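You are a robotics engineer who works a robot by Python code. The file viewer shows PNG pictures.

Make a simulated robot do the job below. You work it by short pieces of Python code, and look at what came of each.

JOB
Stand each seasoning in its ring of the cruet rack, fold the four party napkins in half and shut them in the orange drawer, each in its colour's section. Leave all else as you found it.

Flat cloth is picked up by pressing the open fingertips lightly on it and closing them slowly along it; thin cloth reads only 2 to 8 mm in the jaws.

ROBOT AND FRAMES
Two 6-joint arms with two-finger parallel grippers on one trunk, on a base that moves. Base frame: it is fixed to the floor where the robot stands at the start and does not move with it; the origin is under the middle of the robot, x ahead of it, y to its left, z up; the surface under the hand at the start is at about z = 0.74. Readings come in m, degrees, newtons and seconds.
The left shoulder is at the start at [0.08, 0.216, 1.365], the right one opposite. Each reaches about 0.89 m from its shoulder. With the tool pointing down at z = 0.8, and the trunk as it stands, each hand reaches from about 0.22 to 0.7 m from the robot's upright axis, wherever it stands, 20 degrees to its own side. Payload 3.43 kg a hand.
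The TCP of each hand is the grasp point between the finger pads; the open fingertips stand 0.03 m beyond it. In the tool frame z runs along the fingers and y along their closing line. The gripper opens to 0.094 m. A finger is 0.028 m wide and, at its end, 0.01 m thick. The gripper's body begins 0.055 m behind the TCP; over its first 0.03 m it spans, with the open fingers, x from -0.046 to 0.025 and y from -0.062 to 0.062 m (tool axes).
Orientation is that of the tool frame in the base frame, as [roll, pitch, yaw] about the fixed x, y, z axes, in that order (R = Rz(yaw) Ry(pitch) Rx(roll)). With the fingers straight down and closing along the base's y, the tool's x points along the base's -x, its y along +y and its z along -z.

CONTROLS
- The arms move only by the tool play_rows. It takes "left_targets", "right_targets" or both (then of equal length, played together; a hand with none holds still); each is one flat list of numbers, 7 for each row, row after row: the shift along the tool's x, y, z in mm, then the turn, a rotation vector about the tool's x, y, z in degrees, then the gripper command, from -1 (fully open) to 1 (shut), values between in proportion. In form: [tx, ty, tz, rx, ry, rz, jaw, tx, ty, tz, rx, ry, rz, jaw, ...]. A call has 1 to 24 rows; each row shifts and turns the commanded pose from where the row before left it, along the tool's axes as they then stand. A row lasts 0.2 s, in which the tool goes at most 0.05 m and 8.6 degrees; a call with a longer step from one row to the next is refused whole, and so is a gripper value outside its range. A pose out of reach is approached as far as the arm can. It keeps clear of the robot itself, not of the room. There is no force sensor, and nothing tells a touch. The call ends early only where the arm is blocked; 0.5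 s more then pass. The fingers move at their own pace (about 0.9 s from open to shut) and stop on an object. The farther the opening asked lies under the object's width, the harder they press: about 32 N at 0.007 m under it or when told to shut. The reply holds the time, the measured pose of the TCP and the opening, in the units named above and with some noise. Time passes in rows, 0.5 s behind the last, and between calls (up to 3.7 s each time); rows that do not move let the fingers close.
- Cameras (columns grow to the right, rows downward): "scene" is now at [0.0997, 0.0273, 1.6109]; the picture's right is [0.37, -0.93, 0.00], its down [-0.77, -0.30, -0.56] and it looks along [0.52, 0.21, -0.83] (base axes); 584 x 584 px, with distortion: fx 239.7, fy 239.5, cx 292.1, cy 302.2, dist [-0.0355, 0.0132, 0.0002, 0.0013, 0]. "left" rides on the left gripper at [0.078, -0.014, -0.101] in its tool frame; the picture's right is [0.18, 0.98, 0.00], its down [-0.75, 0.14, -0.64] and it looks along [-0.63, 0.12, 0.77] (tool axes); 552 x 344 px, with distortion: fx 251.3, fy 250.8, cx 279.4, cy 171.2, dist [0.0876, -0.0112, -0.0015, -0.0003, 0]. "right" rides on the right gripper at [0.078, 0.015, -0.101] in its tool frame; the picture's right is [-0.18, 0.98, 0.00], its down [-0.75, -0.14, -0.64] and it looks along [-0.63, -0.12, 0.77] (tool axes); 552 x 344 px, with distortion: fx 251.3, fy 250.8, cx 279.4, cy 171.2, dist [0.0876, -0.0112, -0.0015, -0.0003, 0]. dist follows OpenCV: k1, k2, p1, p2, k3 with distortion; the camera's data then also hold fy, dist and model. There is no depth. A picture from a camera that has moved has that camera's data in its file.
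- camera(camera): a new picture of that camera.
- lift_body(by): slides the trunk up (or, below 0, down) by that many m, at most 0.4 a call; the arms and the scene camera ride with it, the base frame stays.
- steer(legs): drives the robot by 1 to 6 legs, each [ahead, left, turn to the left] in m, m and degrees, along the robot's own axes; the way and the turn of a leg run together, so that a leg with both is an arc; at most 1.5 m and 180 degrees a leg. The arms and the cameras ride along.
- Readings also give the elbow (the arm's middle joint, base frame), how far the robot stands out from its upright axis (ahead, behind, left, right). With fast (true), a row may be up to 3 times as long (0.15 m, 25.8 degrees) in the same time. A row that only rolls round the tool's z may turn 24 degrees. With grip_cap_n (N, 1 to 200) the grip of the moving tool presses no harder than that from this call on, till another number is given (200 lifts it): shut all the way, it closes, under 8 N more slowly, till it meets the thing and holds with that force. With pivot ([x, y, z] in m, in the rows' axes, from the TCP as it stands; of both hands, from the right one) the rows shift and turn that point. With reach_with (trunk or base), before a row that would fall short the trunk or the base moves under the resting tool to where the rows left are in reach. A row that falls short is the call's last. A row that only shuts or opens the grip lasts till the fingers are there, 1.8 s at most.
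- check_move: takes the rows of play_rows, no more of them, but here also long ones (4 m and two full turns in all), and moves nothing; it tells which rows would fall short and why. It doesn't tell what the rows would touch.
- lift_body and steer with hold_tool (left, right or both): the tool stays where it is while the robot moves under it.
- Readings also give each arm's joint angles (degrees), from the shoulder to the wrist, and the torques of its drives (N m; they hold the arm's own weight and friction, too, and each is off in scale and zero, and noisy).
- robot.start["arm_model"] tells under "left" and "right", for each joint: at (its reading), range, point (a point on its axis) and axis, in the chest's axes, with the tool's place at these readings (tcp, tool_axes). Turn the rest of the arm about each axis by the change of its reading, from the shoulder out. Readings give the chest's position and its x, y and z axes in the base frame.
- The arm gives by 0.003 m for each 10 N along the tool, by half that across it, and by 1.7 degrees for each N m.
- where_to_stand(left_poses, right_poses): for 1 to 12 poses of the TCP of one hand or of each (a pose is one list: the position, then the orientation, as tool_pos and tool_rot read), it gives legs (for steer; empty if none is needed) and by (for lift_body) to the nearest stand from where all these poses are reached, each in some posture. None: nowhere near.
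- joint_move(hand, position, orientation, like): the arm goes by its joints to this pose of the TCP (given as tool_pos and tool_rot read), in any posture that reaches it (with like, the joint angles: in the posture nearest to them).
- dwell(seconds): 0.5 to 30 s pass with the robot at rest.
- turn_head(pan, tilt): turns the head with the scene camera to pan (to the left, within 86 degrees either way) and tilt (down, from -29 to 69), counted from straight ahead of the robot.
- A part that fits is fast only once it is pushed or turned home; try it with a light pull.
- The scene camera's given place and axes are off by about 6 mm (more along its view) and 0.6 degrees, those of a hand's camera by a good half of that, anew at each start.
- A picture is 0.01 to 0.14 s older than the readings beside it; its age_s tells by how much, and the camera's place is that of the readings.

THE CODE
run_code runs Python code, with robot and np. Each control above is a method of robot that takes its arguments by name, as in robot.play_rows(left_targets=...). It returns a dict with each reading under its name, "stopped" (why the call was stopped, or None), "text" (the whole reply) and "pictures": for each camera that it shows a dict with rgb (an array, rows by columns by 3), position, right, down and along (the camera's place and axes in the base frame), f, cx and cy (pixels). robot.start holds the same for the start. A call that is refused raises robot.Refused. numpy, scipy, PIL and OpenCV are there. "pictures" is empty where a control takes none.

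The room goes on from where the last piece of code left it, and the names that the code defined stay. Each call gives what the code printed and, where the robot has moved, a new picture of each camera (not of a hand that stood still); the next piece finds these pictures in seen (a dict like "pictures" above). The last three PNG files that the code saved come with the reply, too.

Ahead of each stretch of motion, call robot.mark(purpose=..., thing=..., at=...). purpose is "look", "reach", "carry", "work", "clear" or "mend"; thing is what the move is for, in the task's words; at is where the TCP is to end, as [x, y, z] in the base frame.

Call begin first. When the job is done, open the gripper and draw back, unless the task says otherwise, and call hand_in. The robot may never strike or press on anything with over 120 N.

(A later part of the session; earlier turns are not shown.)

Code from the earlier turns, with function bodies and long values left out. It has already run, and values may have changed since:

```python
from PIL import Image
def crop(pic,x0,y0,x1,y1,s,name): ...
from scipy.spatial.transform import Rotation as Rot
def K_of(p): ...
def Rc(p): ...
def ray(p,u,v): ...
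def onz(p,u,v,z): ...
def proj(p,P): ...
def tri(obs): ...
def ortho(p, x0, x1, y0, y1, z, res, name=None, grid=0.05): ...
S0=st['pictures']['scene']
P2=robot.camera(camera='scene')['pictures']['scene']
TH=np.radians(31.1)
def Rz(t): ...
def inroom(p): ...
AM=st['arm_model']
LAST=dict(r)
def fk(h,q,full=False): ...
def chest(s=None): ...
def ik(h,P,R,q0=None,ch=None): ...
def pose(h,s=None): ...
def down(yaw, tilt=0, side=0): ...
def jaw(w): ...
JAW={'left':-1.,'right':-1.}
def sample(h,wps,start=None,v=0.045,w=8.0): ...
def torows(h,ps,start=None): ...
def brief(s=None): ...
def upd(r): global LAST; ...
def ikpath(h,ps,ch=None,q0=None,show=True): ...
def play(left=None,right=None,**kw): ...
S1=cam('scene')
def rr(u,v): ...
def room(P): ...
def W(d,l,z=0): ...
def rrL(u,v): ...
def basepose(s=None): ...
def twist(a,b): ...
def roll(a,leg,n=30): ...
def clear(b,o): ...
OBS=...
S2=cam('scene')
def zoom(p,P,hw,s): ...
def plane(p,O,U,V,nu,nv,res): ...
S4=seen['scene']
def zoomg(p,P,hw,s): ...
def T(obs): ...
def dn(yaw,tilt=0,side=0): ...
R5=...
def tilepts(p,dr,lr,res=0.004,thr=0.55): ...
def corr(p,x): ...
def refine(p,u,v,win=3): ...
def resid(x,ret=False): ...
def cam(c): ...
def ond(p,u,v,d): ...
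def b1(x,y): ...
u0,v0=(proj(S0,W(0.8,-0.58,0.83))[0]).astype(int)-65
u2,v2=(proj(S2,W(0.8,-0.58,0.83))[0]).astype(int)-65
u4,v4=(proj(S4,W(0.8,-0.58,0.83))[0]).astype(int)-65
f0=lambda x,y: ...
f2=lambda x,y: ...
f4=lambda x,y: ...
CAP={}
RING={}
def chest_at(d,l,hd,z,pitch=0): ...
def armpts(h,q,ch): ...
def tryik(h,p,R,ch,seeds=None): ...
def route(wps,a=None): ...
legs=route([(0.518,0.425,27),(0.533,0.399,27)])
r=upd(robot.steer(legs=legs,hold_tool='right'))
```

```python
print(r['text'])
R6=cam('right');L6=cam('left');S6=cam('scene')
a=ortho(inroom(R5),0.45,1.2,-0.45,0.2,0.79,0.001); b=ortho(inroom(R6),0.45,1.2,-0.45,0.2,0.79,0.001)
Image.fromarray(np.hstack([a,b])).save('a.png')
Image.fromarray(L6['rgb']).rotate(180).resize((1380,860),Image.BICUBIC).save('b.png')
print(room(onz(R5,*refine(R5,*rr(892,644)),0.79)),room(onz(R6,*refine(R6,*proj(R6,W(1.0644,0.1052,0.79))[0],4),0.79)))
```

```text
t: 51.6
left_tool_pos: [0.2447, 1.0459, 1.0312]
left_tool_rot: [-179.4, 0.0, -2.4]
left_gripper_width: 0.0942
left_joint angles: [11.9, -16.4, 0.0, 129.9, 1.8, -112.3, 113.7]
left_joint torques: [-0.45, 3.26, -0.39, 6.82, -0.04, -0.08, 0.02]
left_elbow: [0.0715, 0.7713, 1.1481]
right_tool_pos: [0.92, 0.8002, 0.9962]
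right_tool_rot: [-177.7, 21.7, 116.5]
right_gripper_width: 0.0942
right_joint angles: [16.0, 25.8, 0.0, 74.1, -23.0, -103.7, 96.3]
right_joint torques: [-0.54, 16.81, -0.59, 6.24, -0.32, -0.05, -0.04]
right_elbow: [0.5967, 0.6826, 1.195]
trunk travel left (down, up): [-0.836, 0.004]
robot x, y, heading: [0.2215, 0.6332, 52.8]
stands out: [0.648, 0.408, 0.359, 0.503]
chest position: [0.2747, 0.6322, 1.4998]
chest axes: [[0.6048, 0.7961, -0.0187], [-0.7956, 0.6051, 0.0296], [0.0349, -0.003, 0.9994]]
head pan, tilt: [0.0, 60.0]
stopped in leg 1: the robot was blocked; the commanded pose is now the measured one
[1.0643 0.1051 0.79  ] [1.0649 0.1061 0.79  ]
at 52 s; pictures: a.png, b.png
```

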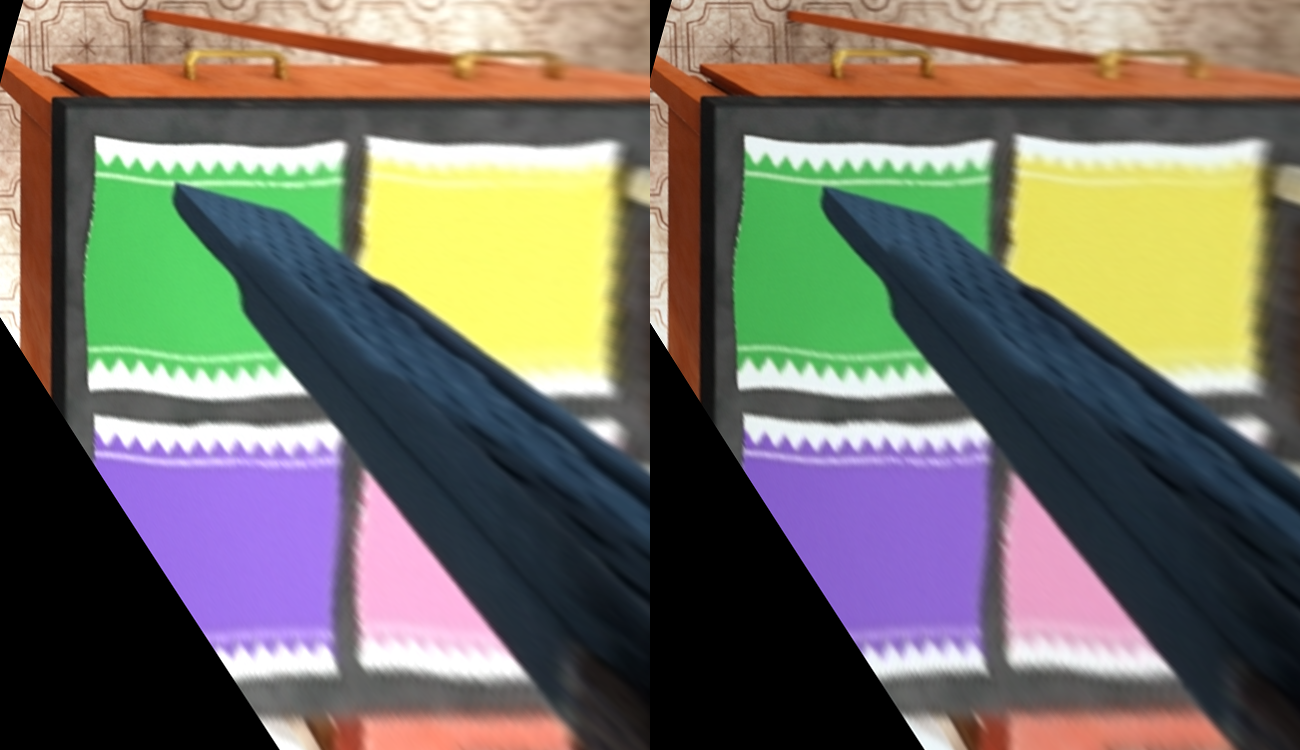

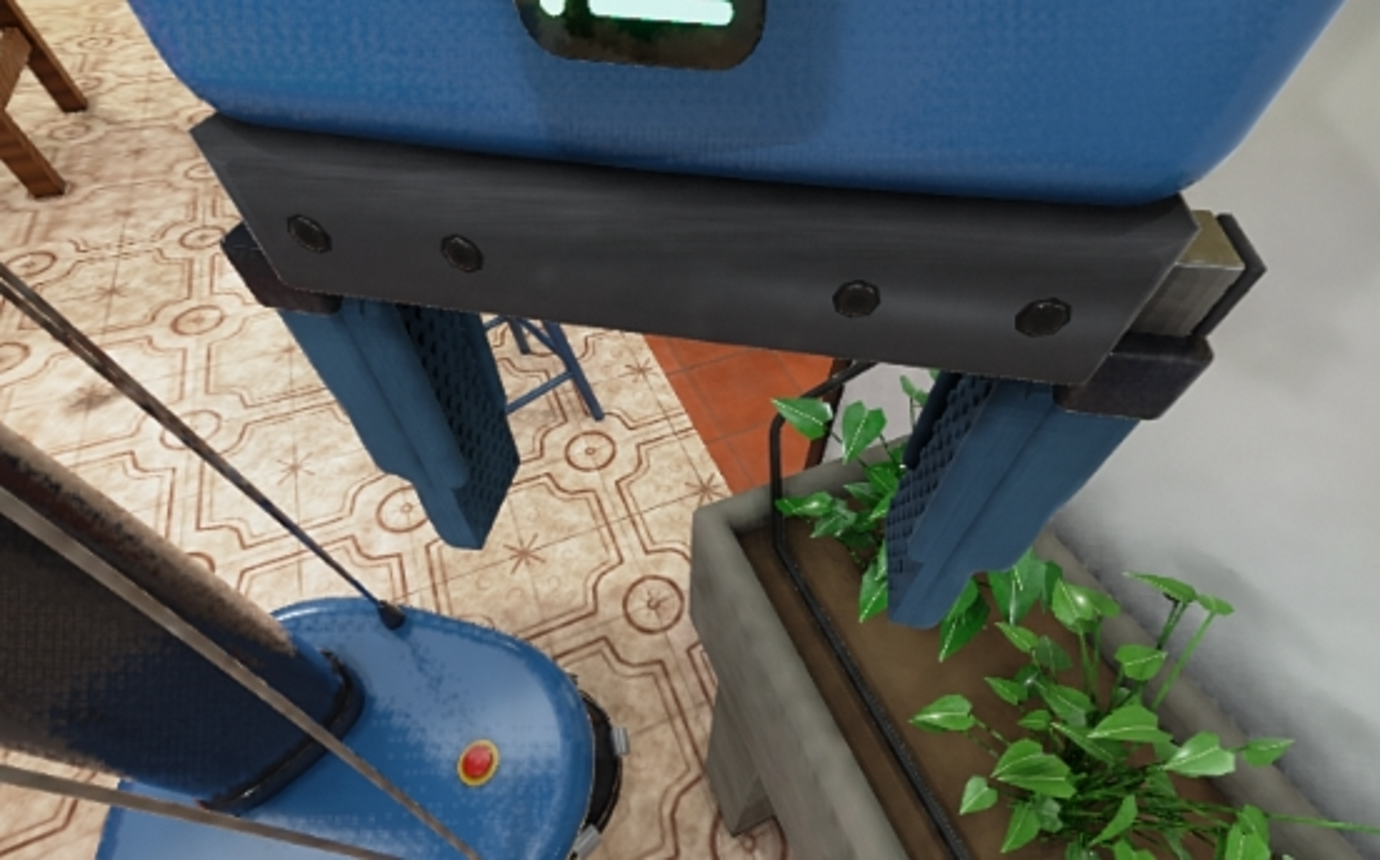

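```python
RG=dn(-90,25,-20); G=np.array([1.127,-0.125,0.716]); zt=room(RG[:,2]); PRE=G-0.115*zt
up=room(np.array(LAST['chest axes'][2]))
pr=sample('right',[dict(p=W(*(PRE+0.29*up)),R=RG,j=jaw(0.034))]); Q,E=ikpath('right',pr)
pl=sample('left',[dict(p=pose('left')[0]+W(0.03,-0.09,-0.005),n=len(pr))]); ikpath('left',pl)
if E.max()<2:
    robot.mark(purpose="reach",thing="orange drawer",at=list(W(*PRE)))
    r=play(left=pl,right=pr); brief()
    R7=cam('right')
    upd(robot.lift_body(by=-0.29)); brief(); print(room(pose('right')[0]),PRE)
    R8=cam('right')
    Image.fromarray(R7['rgb']).rotate(180).resize((1380,860),Image.BICUBIC).save('a.png')
    Image.fromarray(R8['rgb']).rotate(180).resize((1380,860),Image.BICUBIC).save('b.png')
```

```text
right rows 7 max err 0.0 at 0 qmin [  21.   26.    0.   68.  -33. -111.   51.] qmax [  45.   39.    0.   78.  -24. -106.   89.] end [  45.   39.    0.   68.  -33. -110.   51.]
left rows 7 max err 0.0 at 1 qmin [ -11.  -18.    0.  130.    1. -112.  117.] qmax [   9.  -17.    0.  131.    2. -111.  136.] end [ -11.  -17.    0.  130.    1. -111.  136.]
left [0.3136 0.9847 1.0284] [-179.5, -0.1, -2.3] w 0.0942 q [-10.6, -17.6, 0.0, 130.7, 1.2, -111.3, 135.9]
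right [1.044  0.5345 1.1071] [-158.8, 23.2, 130.3] w 0.0339 q [45.4, 39.2, 0.0, 69.4, -33.1, -110.2, 50.9]
t 54.3 base [0.2214, 0.6332, 52.9] chest [0.2736, 0.6321, 1.4999] out [0.568, 0.408, 0.359, 0.747] stopped None
left [0.3133 0.9855 0.7384] [-179.5, 0.0, -2.3] w 0.0942 q [-12.2, -16.5, 0.0, 129.7, 1.2, -111.5, 137.5]
right [1.0443 0.533  0.8164] [-158.7, 23.2, 130.1] w 0.0339 q [45.7, 41.0, 0.0, 66.2, -32.8, -109.0, 51.6]
t 58.5 base [0.2214, 0.6332, 52.9] chest [0.2639, 0.6327, 1.212] out [0.568, 0.408, 0.359, 0.747] stopped None
[ 1.1695 -0.083   0.8164] [ 1.16265   -0.076401   0.8139455]
at 58 s; pictures: scene, right, left, a.png, b.png
```

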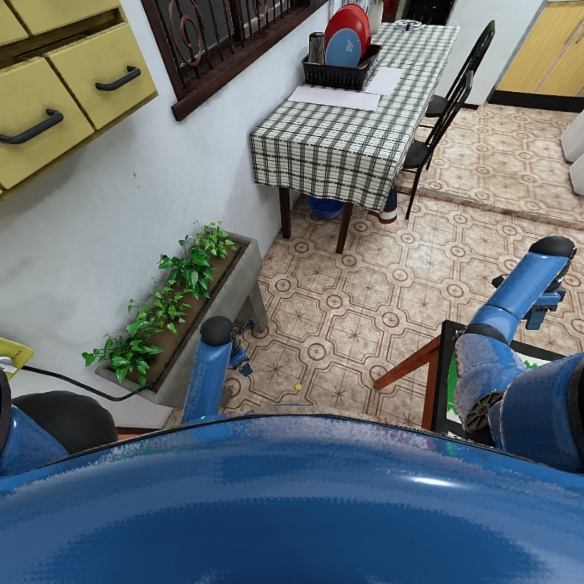

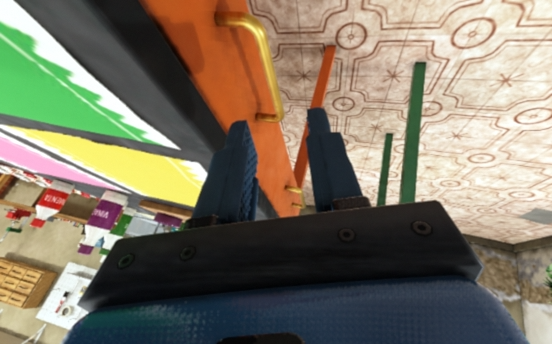

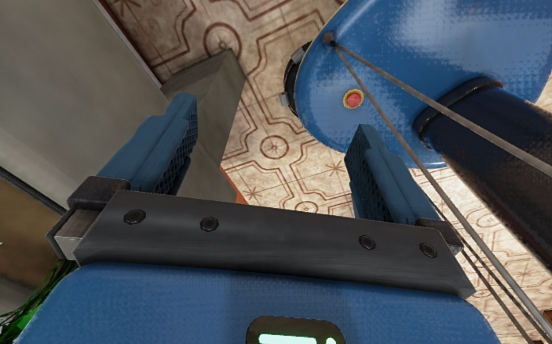

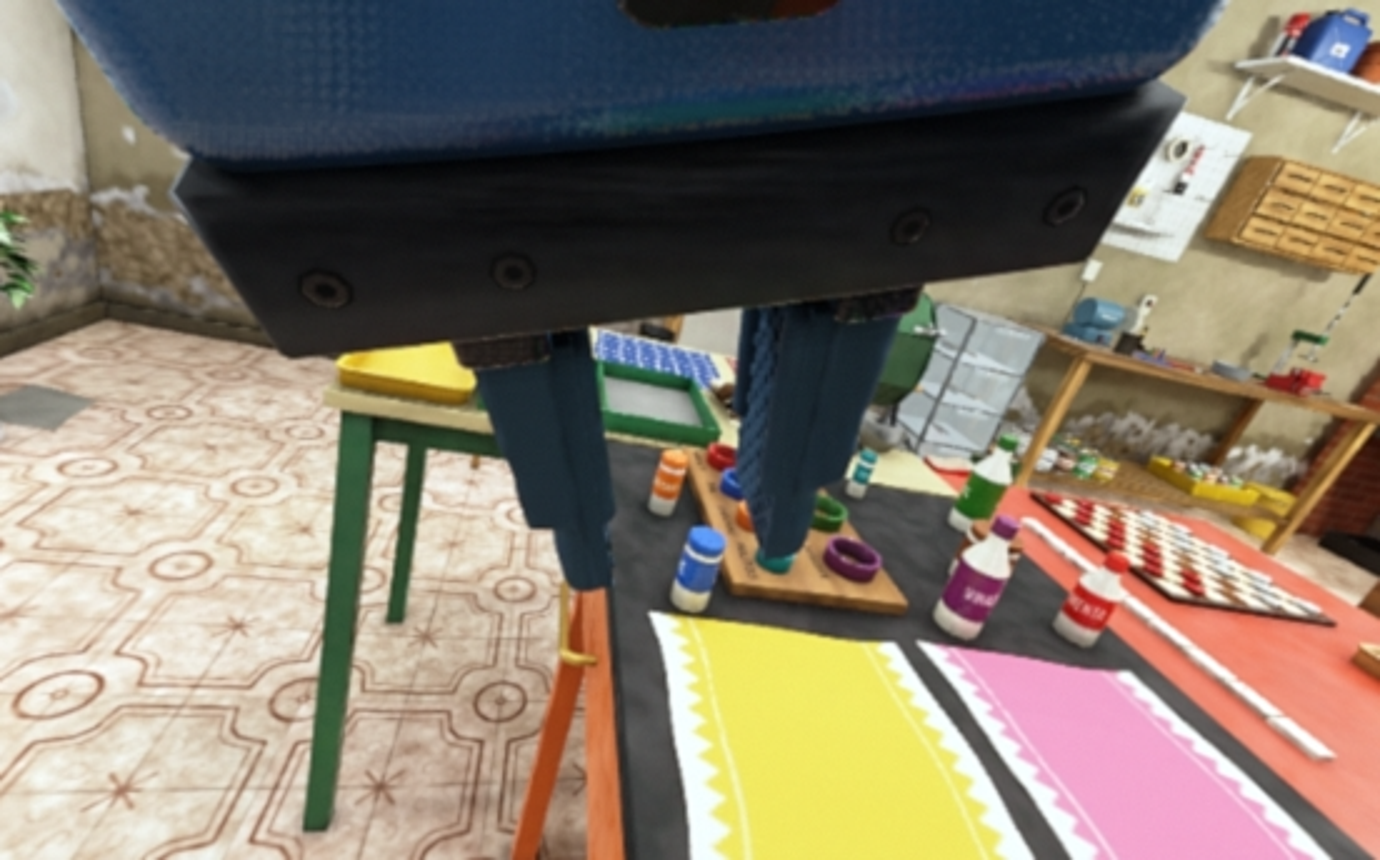

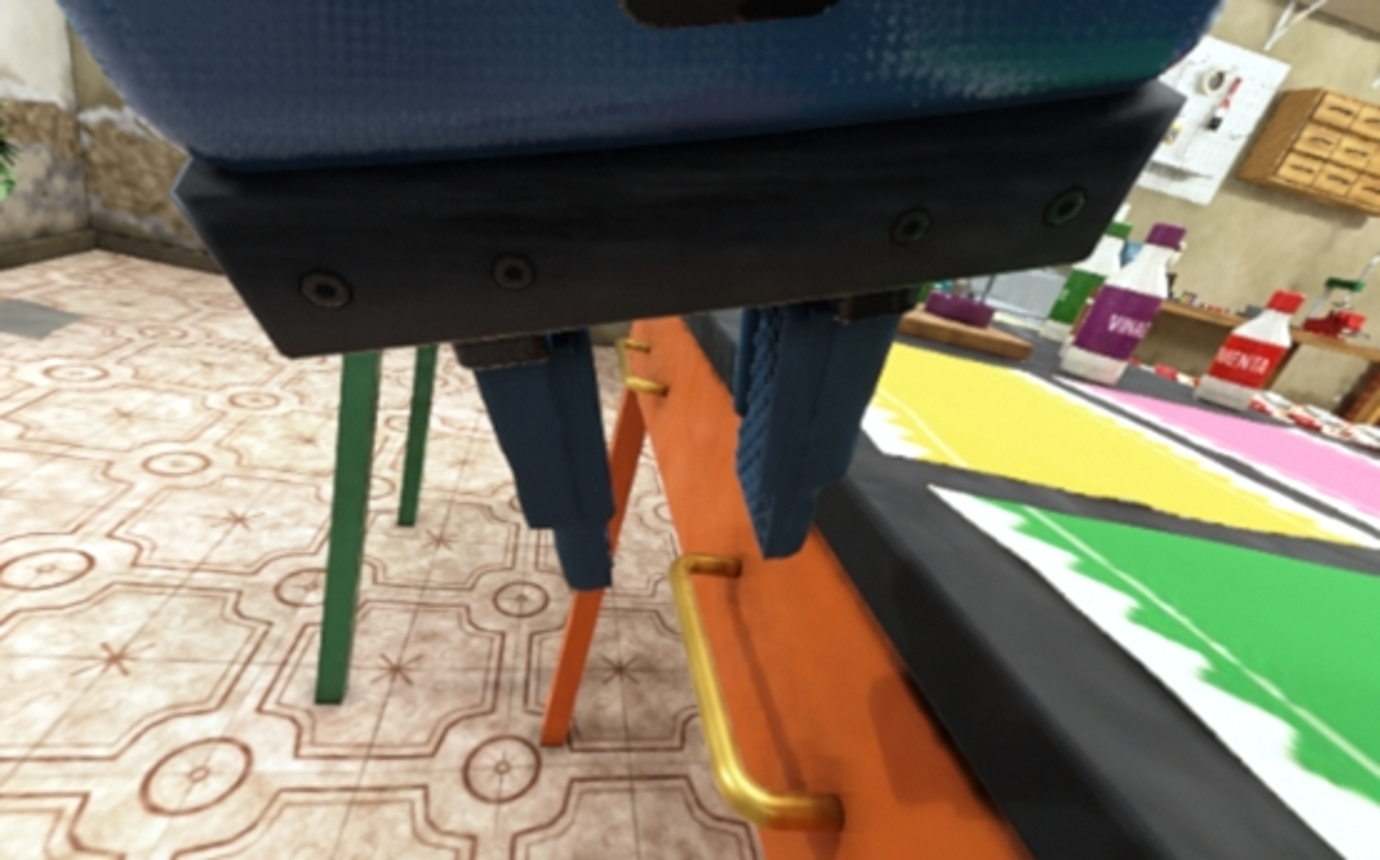

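```python
T([(R5,258.3,120.7),(R8,*rr(838,812))])
T([(R5,273.8,149.5),(R8,*rr(738,567))])
T([(R5,273.5,120.3),(R8,*rr(737,790))])
T([(R5,284.5,146.8),(R8,*rr(682,566))])
T([(R8,*rr(664,389)),(R7,*rr(597,661))])
print('table edge',[room(onz(R8,*rr(*uv),0.789)) for uv in ((1200,860),(900,520))],[room(onz(R7,*rr(*uv),0.789)) for uv in ((630,850),(616,600))])
```

```text
[ 1.0857 -0.09    0.6992] [[-0.0, 0.0], [0.0, -0.0]]
[ 1.0844 -0.216   0.6963] [[0.1, 0.4], [0.1, -1.0]]
[ 1.12   -0.0924  0.7043] [[0.1, -0.2], [-0.6, 0.6]]
[ 1.1141 -0.2138  0.695 ] [[0.0, 0.3], [0.1, -0.6]]
[ 1.0892 -0.4454  0.7047] [[-0.9, -0.2], [0.8, 0.2]]
table edge [array([ 1.0866, -0.02  ,  0.789 ]), array([ 1.0852, -0.1187,  0.789 ])] [array([ 1.0948, -0.2115,  0.789 ]), array([ 1.0882, -0.4323,  0.789 ])]
at 58 s; pictures: none, as the robot has not moved
```

```python
def hp(bar,s,t=25,dep=0.017):
    R=dn(-90,t,s); return dict(p=W(*bar)-dep*R[:,2],R=R)
BAR=np.array([1.119,-0.135,0.700])
a=sample('right',[dict(**hp(BAR,-20,dep=0.05),j=jaw(0.028),v=0.03),dict(**hp(BAR,-20),v=0.017)])
pull=[dict(**hp(BAR+[x,0,0],s),j=1,n=1) for x,s in zip((0.008,0.024,0.044,0.064,0.084,0.104,0.12),(-19,-16,-12,-8,-4,0,3))]
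b=sample('right',pull,start=a[-1][:2])
Q,E=ikpath('right',a+b); print([armpts('right',q,chest())[1] for q in Q[[0,len(a)-1,-1]]])
if E.max()<1.5:
    robot.mark(purpose="reach",thing="orange drawer",at=list(a[-1][0]))
    r=play(right=a); print(room(pose('right')[0]),room(a[-1][0]))
    R9=cam('right'); Image.fromarray(R9['rgb']).rotate(180).resize((1380,860),Image.BICUBIC).save('a.png')
    r=play(right=[(a[-1][0],a[-1][1],1.0)],grip_cap_n=25); brief()
```

```text
right rows 12 max err 3.9 at 11 qmin [  47.   37.    0.   44.  -32. -105.   52.] qmax [ 52.  44.   0.  64. -22. -72.  67.] end [ 50.  44.   0.  44. -22. -72.  67.]
[array([0.9326, 0.1295, 0.9387]), array([0.9128, 0.1171, 0.928 ]), array([0.9458, 0.1083, 0.9603])]
at 58 s; pictures: none, as the robot has not moved
```

```python
c,A=chest()
BAR=np.array([1.119,-0.125,0.700])
a=sample('right',[dict(**hp(BAR,-20,22,dep=0.05),j=jaw(0.028),v=0.03),dict(**hp(BAR,-20,22,0.019),v=0.017)])
pull=[dict(**hp(BAR+[x,0,0],s,22,0.019),j=1,n=1) for x,s in zip((0.008,0.024,0.044,0.064,0.084,0.102,0.112),(-20,-18,-16,-14,-12,-10,-9))]
b=sample('right',pull,start=a[-1][:2])
for dz in (0,-0.04,-0.06,-0.08):
    ch=(c+A[:,2]*dz,A); Q,E=ikpath('right',a+b,ch); print(dz,np.round(E,1),[armpts('right',q,ch)[1] for q in Q[[len(a)-1,-1]]])
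```

```text
right rows 12 max err 21.6 at 11 qmin [  47.   37.    0.   44.  -32. -106.   52.] qmax [ 52.  45.   0.  64. -23. -80.  63.] end [ 49.  45.   0.  44. -23. -80.  63.]
0 [ 0.   0.   0.   0.   0.   0.   0.   0.   5.9 12.4 18.1 21.6] [array([0.9142, 0.1169, 0.9291]), array([0.9522, 0.1117, 0.965 ])]
right rows 12 max err 10.9 at 11 qmin [  47.   37.    0.   44.  -33. -111.   49.] qmax [ 52.  48.   0.  69. -23. -86.  62.] end [ 48.  48.   0.  44. -23. -86.  62.]
-0.04 [ 0.   0.   0.   0.   0.   0.   0.   0.   0.   1.8  7.5 10.9] [array([0.9128, 0.1179, 0.8888]), array([0.964 , 0.1071, 0.9421])]
right rows 12 max err 6.3 at 11 qmin [  47.   37.    0.   44.  -33. -114.   47.] qmax [ 52.  50.   0.  71. -24. -88.  61.] end [ 48.  50.   0.  44. -24. -88.  61.]
-0.06 [0.  0.  0.  0.  0.  0.  0.  0.  0.  0.  2.8 6.3] [array([0.9136, 0.1175, 0.8702]), array([0.9696, 0.1048, 0.931 ])]
right rows 12 max err 4.1 at 0 qmin [  47.   38.    0.   44.  -34. -115.   46.] qmax [ 52.  52.   0.  73. -24. -91.  61.] end [ 48.  52.   0.  44. -24. -91.  61.]
-0.08 [4.1 0.  0.  0.  0.  0.  0.  0.  0.  0.  0.  2.1] [array([0.9153, 0.1166, 0.8525]), array([0.9748, 0.1026, 0.9201])]
at 58 s; pictures: none, as the robot has not moved
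```

```python
robot.mark(purpose="reach",thing="orange drawer",at=list(a[-1][0]))
r=play(right=a); print(room(pose('right')[0]),room(a[-1][0]))
R9=cam('right'); Image.fromarray(R9['rgb']).rotate(180).resize((1380,860),Image.BICUBIC).save('a.png')
r=play(right=[(a[-1][0],a[-1][1],1.0)],grip_cap_n=25); brief()
if 0.003<LAST['right_gripper_width']<0.014:
    pull=[dict(**hp(BAR+[x,0,0],s,22,0.019),j=1,n=1) for x,s in zip((0.006,0.018,0.032,0.046,0.058),(-20,-18,-16,-14,-12))]
    b=sample('right',pull); robot.mark(purpose="work",thing="orange drawer",at=list(b[-1][0]))
    r=play(right=b); brief(); print(room(pose('right')[0]),room(b[-1][0]),LAST['right_joint torques'])
    R10=cam('right'); Image.fromarray(R10['rgb']).rotate(180).resize((1380,860),Image.BICUBIC).save('b.png')
```

```text
[ 1.1263 -0.1182  0.7174] [ 1.125  -0.1179  0.7166]
left [0.3131 0.9855 0.7379] [-179.5, -0.1, -2.3] w 0.0942 q [-12.2, -16.5, 0.0, 129.7, 1.2, -111.4, 137.5]
right [1.0249 0.4803 0.7164] [-158.5, 20.8, 129.4] w 0.0101 q [51.5, 36.8, 0.0, 56.0, -29.4, -95.7, 54.1]
t 61.7 base [0.2214, 0.6332, 52.9] chest [0.2636, 0.6327, 1.212] out [0.513, 0.408, 0.359, 0.766] stopped None
left [0.3131 0.9854 0.7381] [-179.5, -0.1, -2.3] w 0.0942 q [-12.2, -16.5, 0.0, 129.7, 1.2, -111.4, 137.5]
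right [1.0485 0.4948 0.7157] [-162.3, 20.4, 127.8] w 0.01 q [50.8, 41.0, 0.0, 49.5, -26.9, -91.7, 57.4]
t 62.7 base [0.2213, 0.6332, 52.9] chest [0.2635, 0.6325, 1.212] out [0.529, 0.408, 0.359, 0.777] stopped None
[ 1.1534 -0.1179  0.7157] [ 1.1807 -0.1179  0.7172] [-1.76, 21.74, -0.43, 5.89, 0.0, 0.14, 0.49]
at 63 s; pictures: scene, right, a.png, b.png
```

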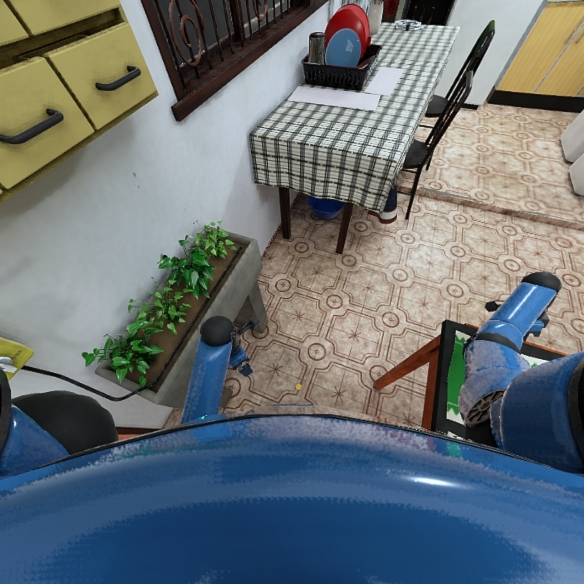

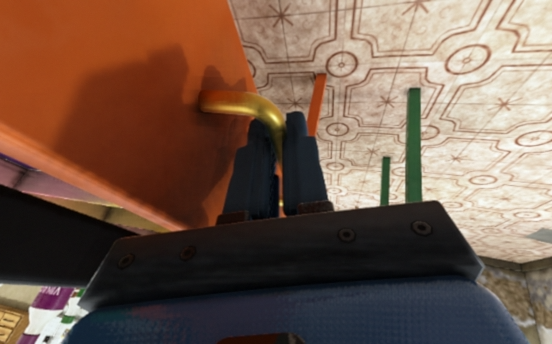

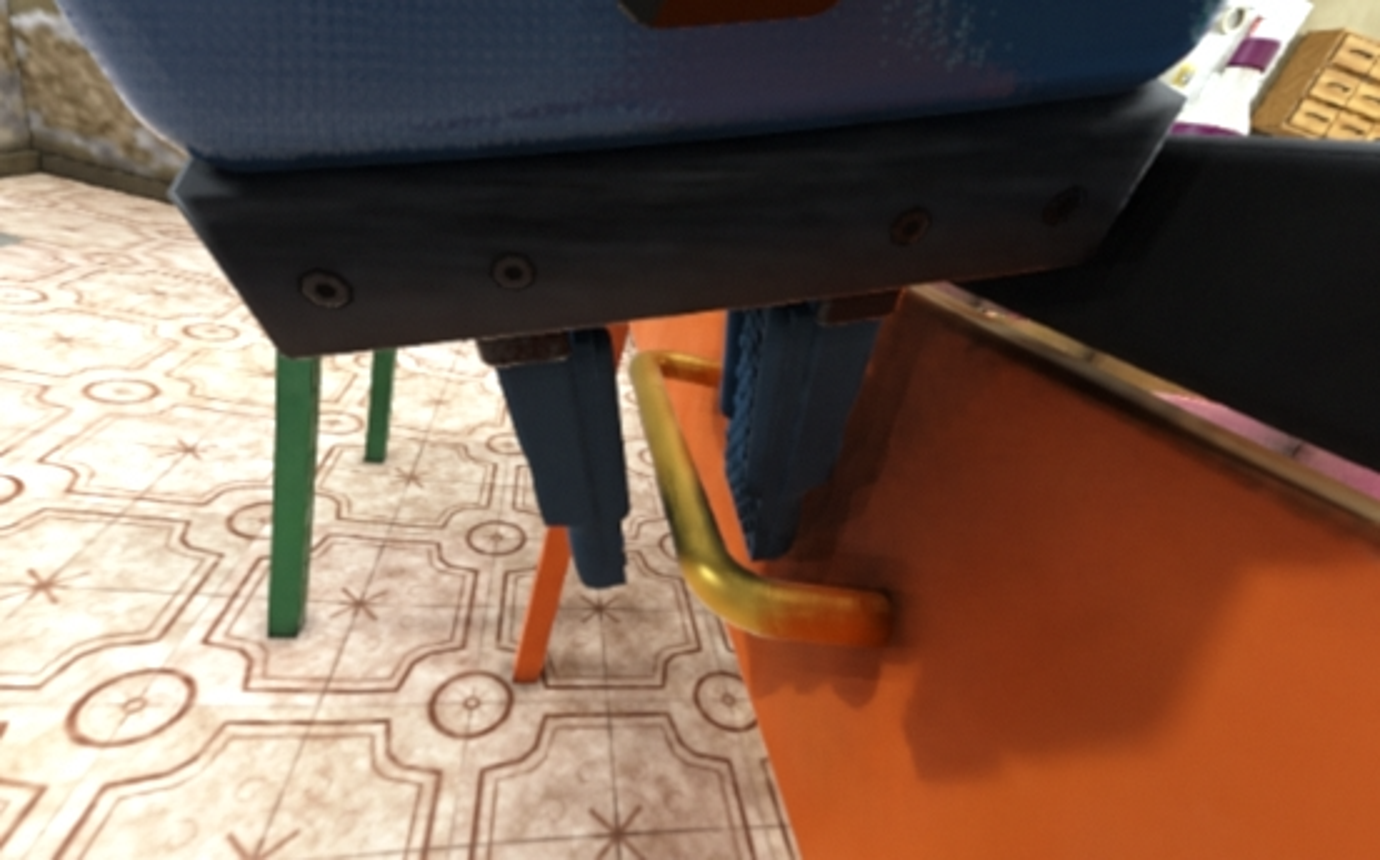

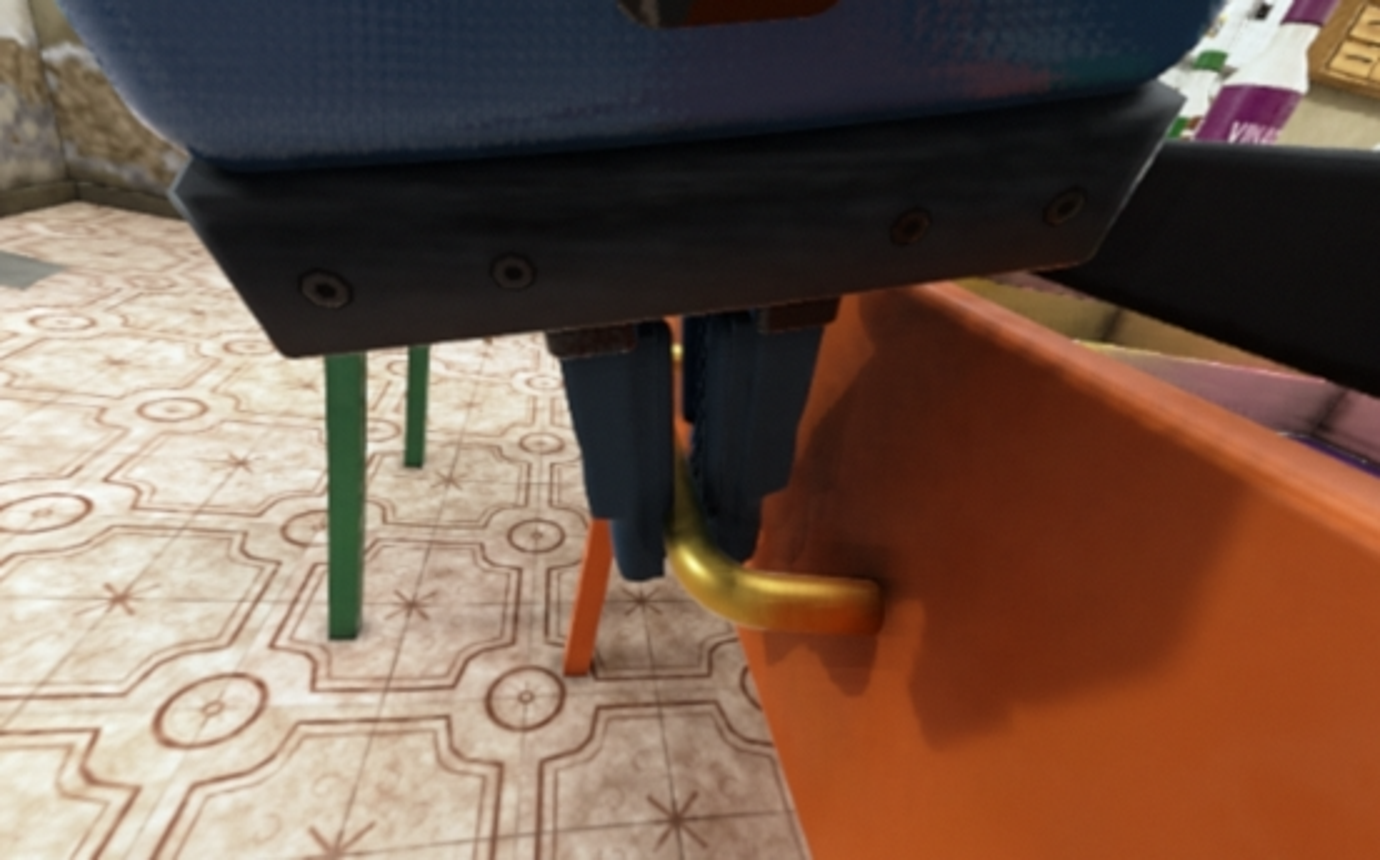

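```python
print(r['text'])
print(robot.check_move(right_targets=[float(x) for row in torows('right',b[3:]) for x in row])['text'])
```

```text
t: 62.7
left_tool_pos: [0.3131, 0.9854, 0.7381]
left_tool_rot: [-179.5, -0.1, -2.3]
left_gripper_width: 0.0942
left_joint angles: [-12.2, -16.5, 0.0, 129.7, 1.2, -111.4, 137.5]
left_joint torques: [-0.16, 3.43, -0.66, 6.65, 0.04, 0.12, -0.05]
left_elbow: [0.0463, 0.7864, 0.8573]
right_tool_pos: [1.0485, 0.4948, 0.7157]
right_tool_rot: [-162.3, 20.4, 127.8]
right_gripper_width: 0.01
right_joint angles: [50.8, 41.0, 0.0, 49.5, -26.9, -91.7, 57.4]
right_joint torques: [-1.76, 21.74, -0.43, 5.89, 0.0, 0.14, 0.49]
right_elbow: [0.7067, 0.5808, 0.9672]
right hand out of reach, approached as far as the arm can: row 4 (row 4: the arm is stretched; short by 0.014 m and 2.0 degrees)
right joints allow a turn about the tool's z of: [100.0, -240.0]
trunk travel left (down, up): [-0.546, 0.294]
robot x, y, heading: [0.2213, 0.6332, 52.9]
stands out: [0.529, 0.408, 0.359, 0.777]
chest position: [0.2635, 0.6325, 1.212]
chest axes: [[0.6042, 0.7966, -0.0176], [-0.7961, 0.6044, 0.0291], [0.0338, -0.0036, 0.9994]]
head pan, tilt: [0.0, 60.0]
right hand would fall short: row 1, 2 (row 1: the arm is stretched; short by 0.012 m and 2.0 degrees; the last pose is in reach with the trunk moved by -0.05 m; with reach_with the robot looks for a place from which the rows are in reach)
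at 63 s; pictures: scene
```

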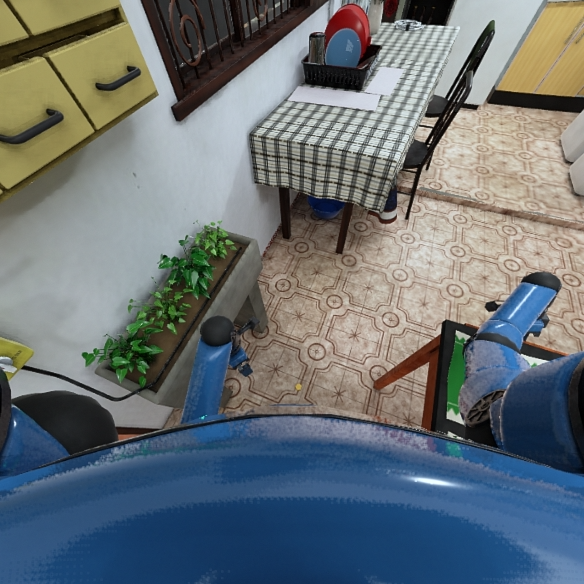

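```python
def notes(r):
    keys=('left_','right_','t:','trunk travel','robot x','stands out','chest ','head pan','joints allow')
    return [l for l in r['text'].split('\n') if not any(k in l[:22] for k in keys)]
def chk(left=None,right=None):
    P={h:ps for h,ps in (('left',left),('right',right)) if ps}; n=max(len(v) for v in P.values())
    return robot.check_move(**{h+'_targets':[float(x) for row in torows(h,list(ps)+[ps[-1]]*(n-len(ps))) for x in row] for h,ps in P.items()})['text']
AM['right']['range'][3]=[12.,147.]
p0,R0_=pose('right')
for dirn in ([1,0,0],[0,-1,0],[0,0,-1],[0.5,-0.3,0.5]):
    lo,hi=0,0.2
    for it in range(9):
        m=(lo+hi)/2; t=chk(right=[(p0+W(*dirn)*m,R0_,1.)])
        if 'short' in t: hi=m
        else: lo=m
    q,e=ik('right',p0+W(*dirn)*lo,R0_); pts=armpts('right',q,chest()); print(dirn,round(lo,4),np.round(q,1),'sh-wr',np.linalg.norm(pts[0]-pts[2]).round(4),'sh-tcp',np.linalg.norm(pts[0]-pts[3]).round(4))
print(chk(right=[(p0,R0_,1.)]))
```

```text
[1, 0, 0] 0.0031 [ 50.7  41.6   0.   47.8 -26.8 -90.9  57.9] sh-wr 0.6519 sh-tcp 0.7524
[0, -1, 0] 0.0059 [ 51.3  41.7   0.   47.8 -26.9 -90.5  57.4] sh-wr 0.652 sh-tcp 0.7532
[0, 0, -1] 0.0051 [ 50.8  41.1   0.   47.8 -26.8 -90.3  58. ] sh-wr 0.6519 sh-tcp 0.7538
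[0.5, -0.3, 0.5] 0.009 [ 50.8  42.1   0.   47.8 -26.9 -91.2  57.6] sh-wr 0.6519 sh-tcp 0.7516
every row is in reach
at 63 s; pictures: scene
```

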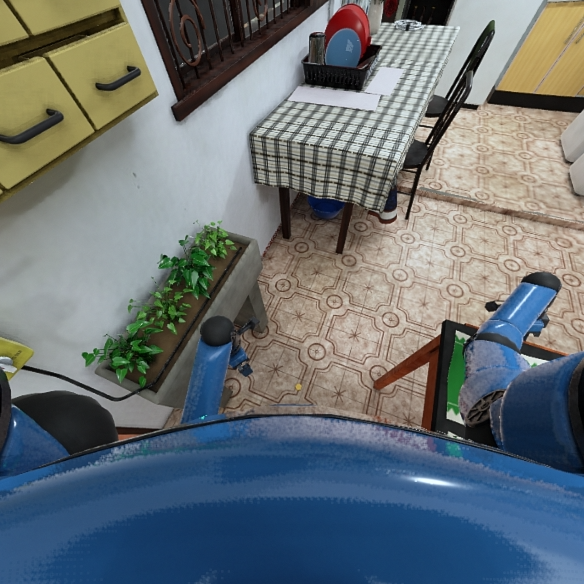

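```python
for h in ('left','right'): AM[h]['range'][3]=[48.3,147.0]
_play=play
def play(left=None,right=None,**kw):
    P={h:ps for h,ps in (('left',left),('right',right)) if ps}
    n=max(len(v) for v in P.values()); rows={}
    for h,ps in P.items(): rows[h]=torows(h,list(ps)+[ps[-1]]*(n-len(ps)))
    nch=int(np.ceil(n/24)); sz=int(np.ceil(n/nch))
    for i in range(0,n,sz):
        r=upd(robot.play_rows(**{h+'_targets':[float(x) for row in rows[h][i:i+sz] for x in row] for h in rows},**kw))
        for h in rows: JAW[h]=rows[h][min(i+sz,n)-1][6]
        nt=notes(r); r['bad']=bool(r['stopped']) or any('out of reach' in l for l in nt)
        if nt: print('NOTE',nt)
        if r['bad']: print('STOPPED',r['stopped']); break
    return r
def show(p,name,s=2.5): Image.fromarray(p['rgb']).rotate(180).resize((int(552*s),int(344*s)),Image.BICUBIC).save(name)
def here(h='right'):
    p,R=pose(h); print(h,'room',room(p),'z-axis',room(R[:,2]).round(2),'y-axis',room(R[:,1]).round(2),'w',LAST[h+'_gripper_width'],'q',LAST[h+'_joint angles'],'elbow',room(LAST[h+'_elbow']).round(3),'t',LAST['t'])
robot.mark(purpose="work",thing="orange drawer",at=list(W(1.222,-0.118,0.717)))
r=upd(robot.lift_body(by=-0.10,hold_tool='right')); print(notes(r)); here(); print(LAST['chest position'])
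pull=[dict(**hp(BAR+[x,0,0],s,22,0.019),j=1,n=1) for x,s in zip((0.04,0.054,0.068,0.082,0.092,0.10),(-15,-14,-12,-11,-10,-9))]
b=sample('right',pull); Q,E=ikpath('right',b); print(np.round(E,1),chk(right=b))
```

```text
[]
right room [ 1.1528 -0.1178  0.7158] z-axis [-0.25 -0.37 -0.9 ] y-axis [ 0.96  0.01 -0.27] w 0.01 q [50.9, 41.2, 0.0, 67.7, -27.9, -107.2, 49.1] elbow [0.906 0.13  0.865] t 64.7
[0.2625, 0.6318, 1.1094]
right rows 6 max err 0.0 at 0 qmin [  49.   42.    0.   53.  -28. -106.   51.] qmax [ 50.  50.   0.  66. -24. -97.  58.] end [ 49.  50.   0.  53. -24. -97.  58.]
[0. 0. 0. 0. 0. 0.] every row is in reach
at 65 s; pictures: scene, left
```

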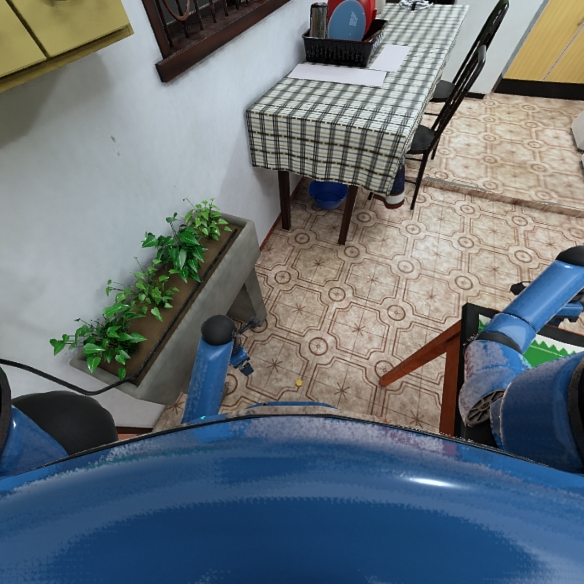

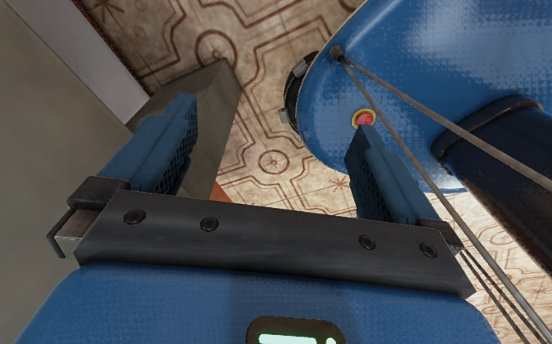

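```python
pull=[dict(**hp(BAR+[x,0,0],s,22,0.019),j=1,n=1) for x,s in zip((0.04,0.055,0.07,0.085,0.097,0.106),(-15,-14,-12,-11,-10,-10))]
b=sample('right',pull); t=chk(right=b); print(t)
if 'short' not in t:
    r=play(right=b); here(); print(LAST['right_joint torques'])
    R11=cam('right'); show(R11,'a.png')
```

```text
right hand would fall short: row 6 (row 6: the arm is stretched; short by 0.007 m and 0.0 degrees; the last pose is in reach with the trunk moved by -0.05 m; with reach_with the robot looks for a place from which the rows are in reach)
at 65 s; pictures: scene
```

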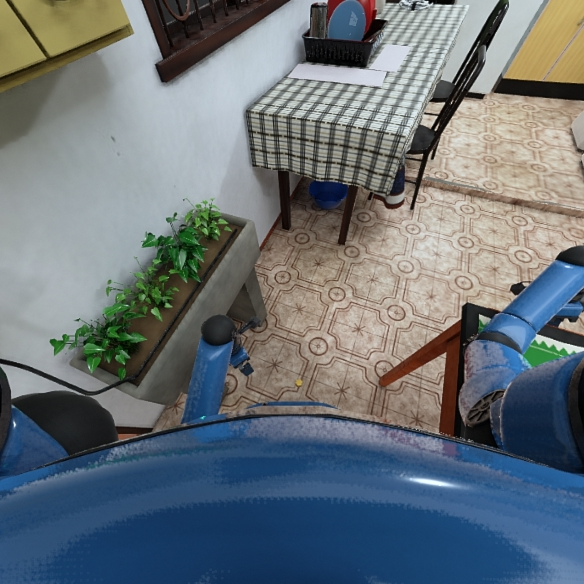

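```python
pull=[dict(**hp(BAR+[x,0,0],s,22,0.019),j=1,n=1) for x,s in zip((0.04,0.054,0.068,0.082,0.092,0.10),(-15,-14,-12,-11,-10,-9))]
b=sample('right',pull)
r=play(right=b); here(); print(LAST['right_joint torques'])
R11=cam('right'); show(R11,'a.png')
```

```text
right room [ 1.2221 -0.1184  0.7178] z-axis [-0.16 -0.37 -0.92] y-axis [ 0.99  0.01 -0.17] w 0.01 q [48.7, 50.7, 0.0, 50.5, -24.2, -96.9, 57.4] elbow [0.945 0.122 0.914] t 66.3
[-1.49, 27.39, -0.42, 7.4, -0.43, 0.56, 0.51]
at 66 s; pictures: scene, right, a.png
```

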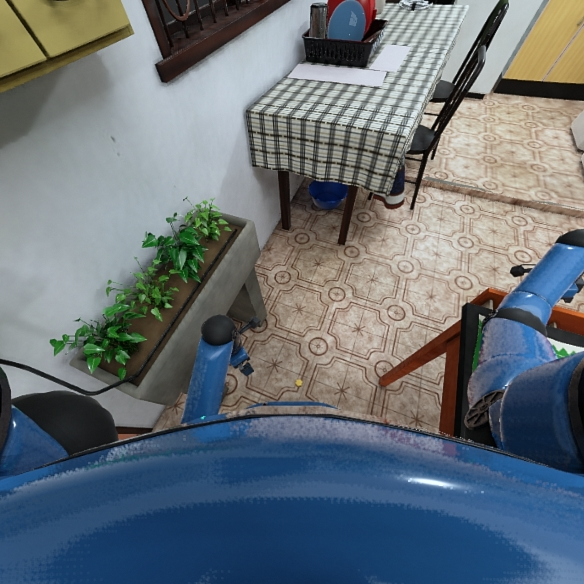

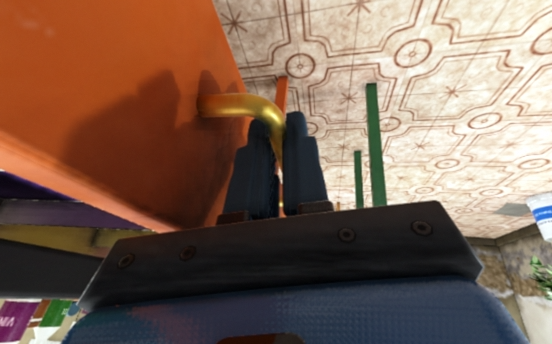

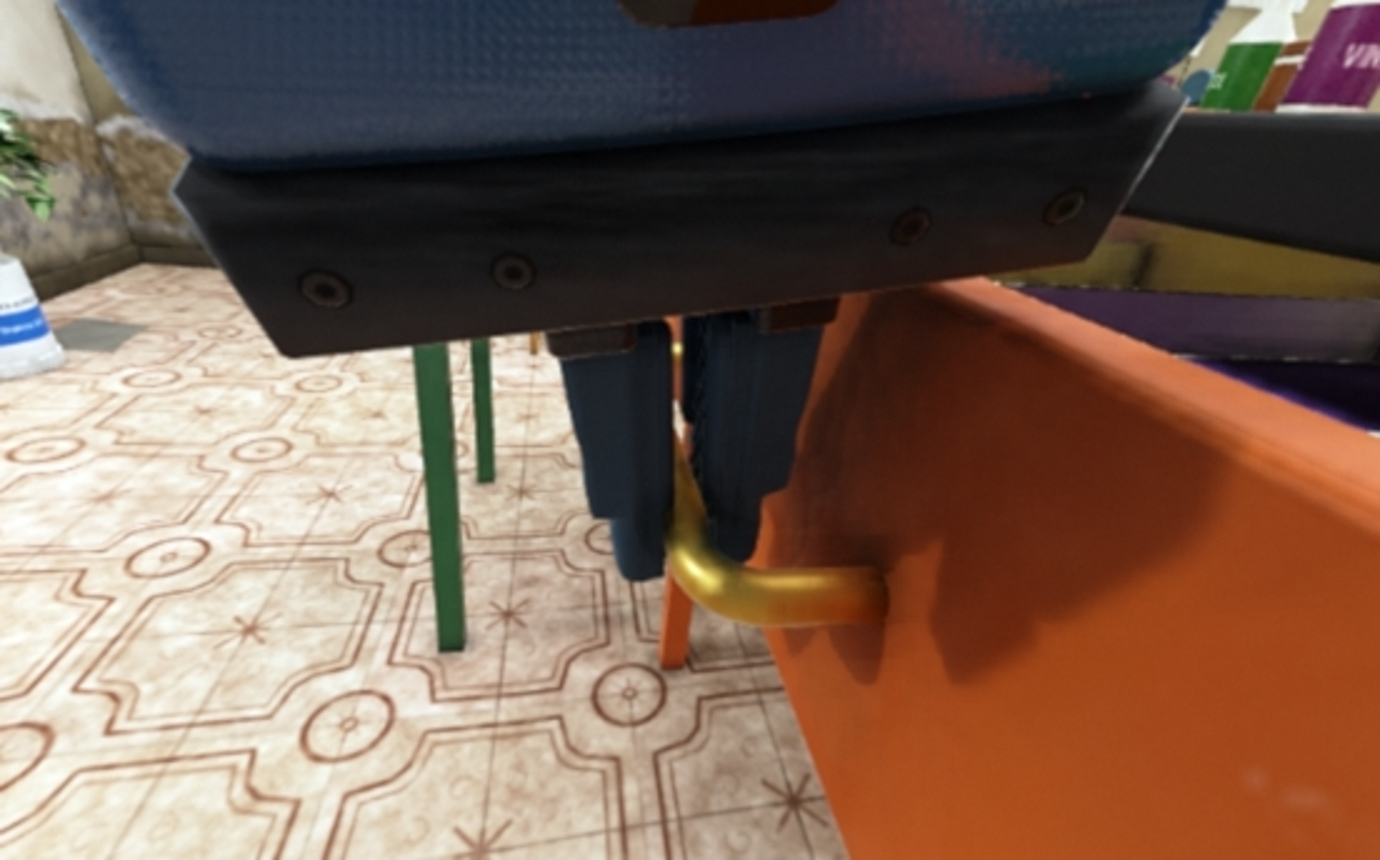

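```python
p,R=pose('right')
robot.mark(purpose="clear",thing="orange drawer",at=list(p+[0,0,0.3]))
ps=[(p,R,jaw(0.026))]*3+sample('right',[dict(p=p-0.045*R[:,2]+W(-0.006,0,0),j=jaw(0.026),v=0.025)])
print(chk(right=ps)); r=play(right=ps); here()
upd(robot.lift_body(by=0.24)); here()
R12=cam('right'); show(R12,'a.png')
ortho(inroom(R12),0.9,1.3,-0.85,0.2,0.70,0.001,'b.png',0.05)
```

```text
every row is in reach
right room [ 1.2232 -0.1008  0.7617] z-axis [-0.15 -0.38 -0.91] y-axis [ 0.99 -0.01 -0.16] w 0.0259 q [47.0, 49.9, 0.0, 59.7, -25.5, -104.5, 56.4] elbow [0.946 0.131 0.909] t 68.7
right room [ 1.2237 -0.1005  1.0005] z-axis [-0.15 -0.38 -0.91] y-axis [ 0.99 -0.   -0.16] w 0.0259 q [46.9, 48.3, 0.0, 62.5, -25.5, -105.9, 55.5] elbow [0.94  0.135 1.144] t 72.2
at 72 s; pictures: scene, right, left, a.png, b.png
```

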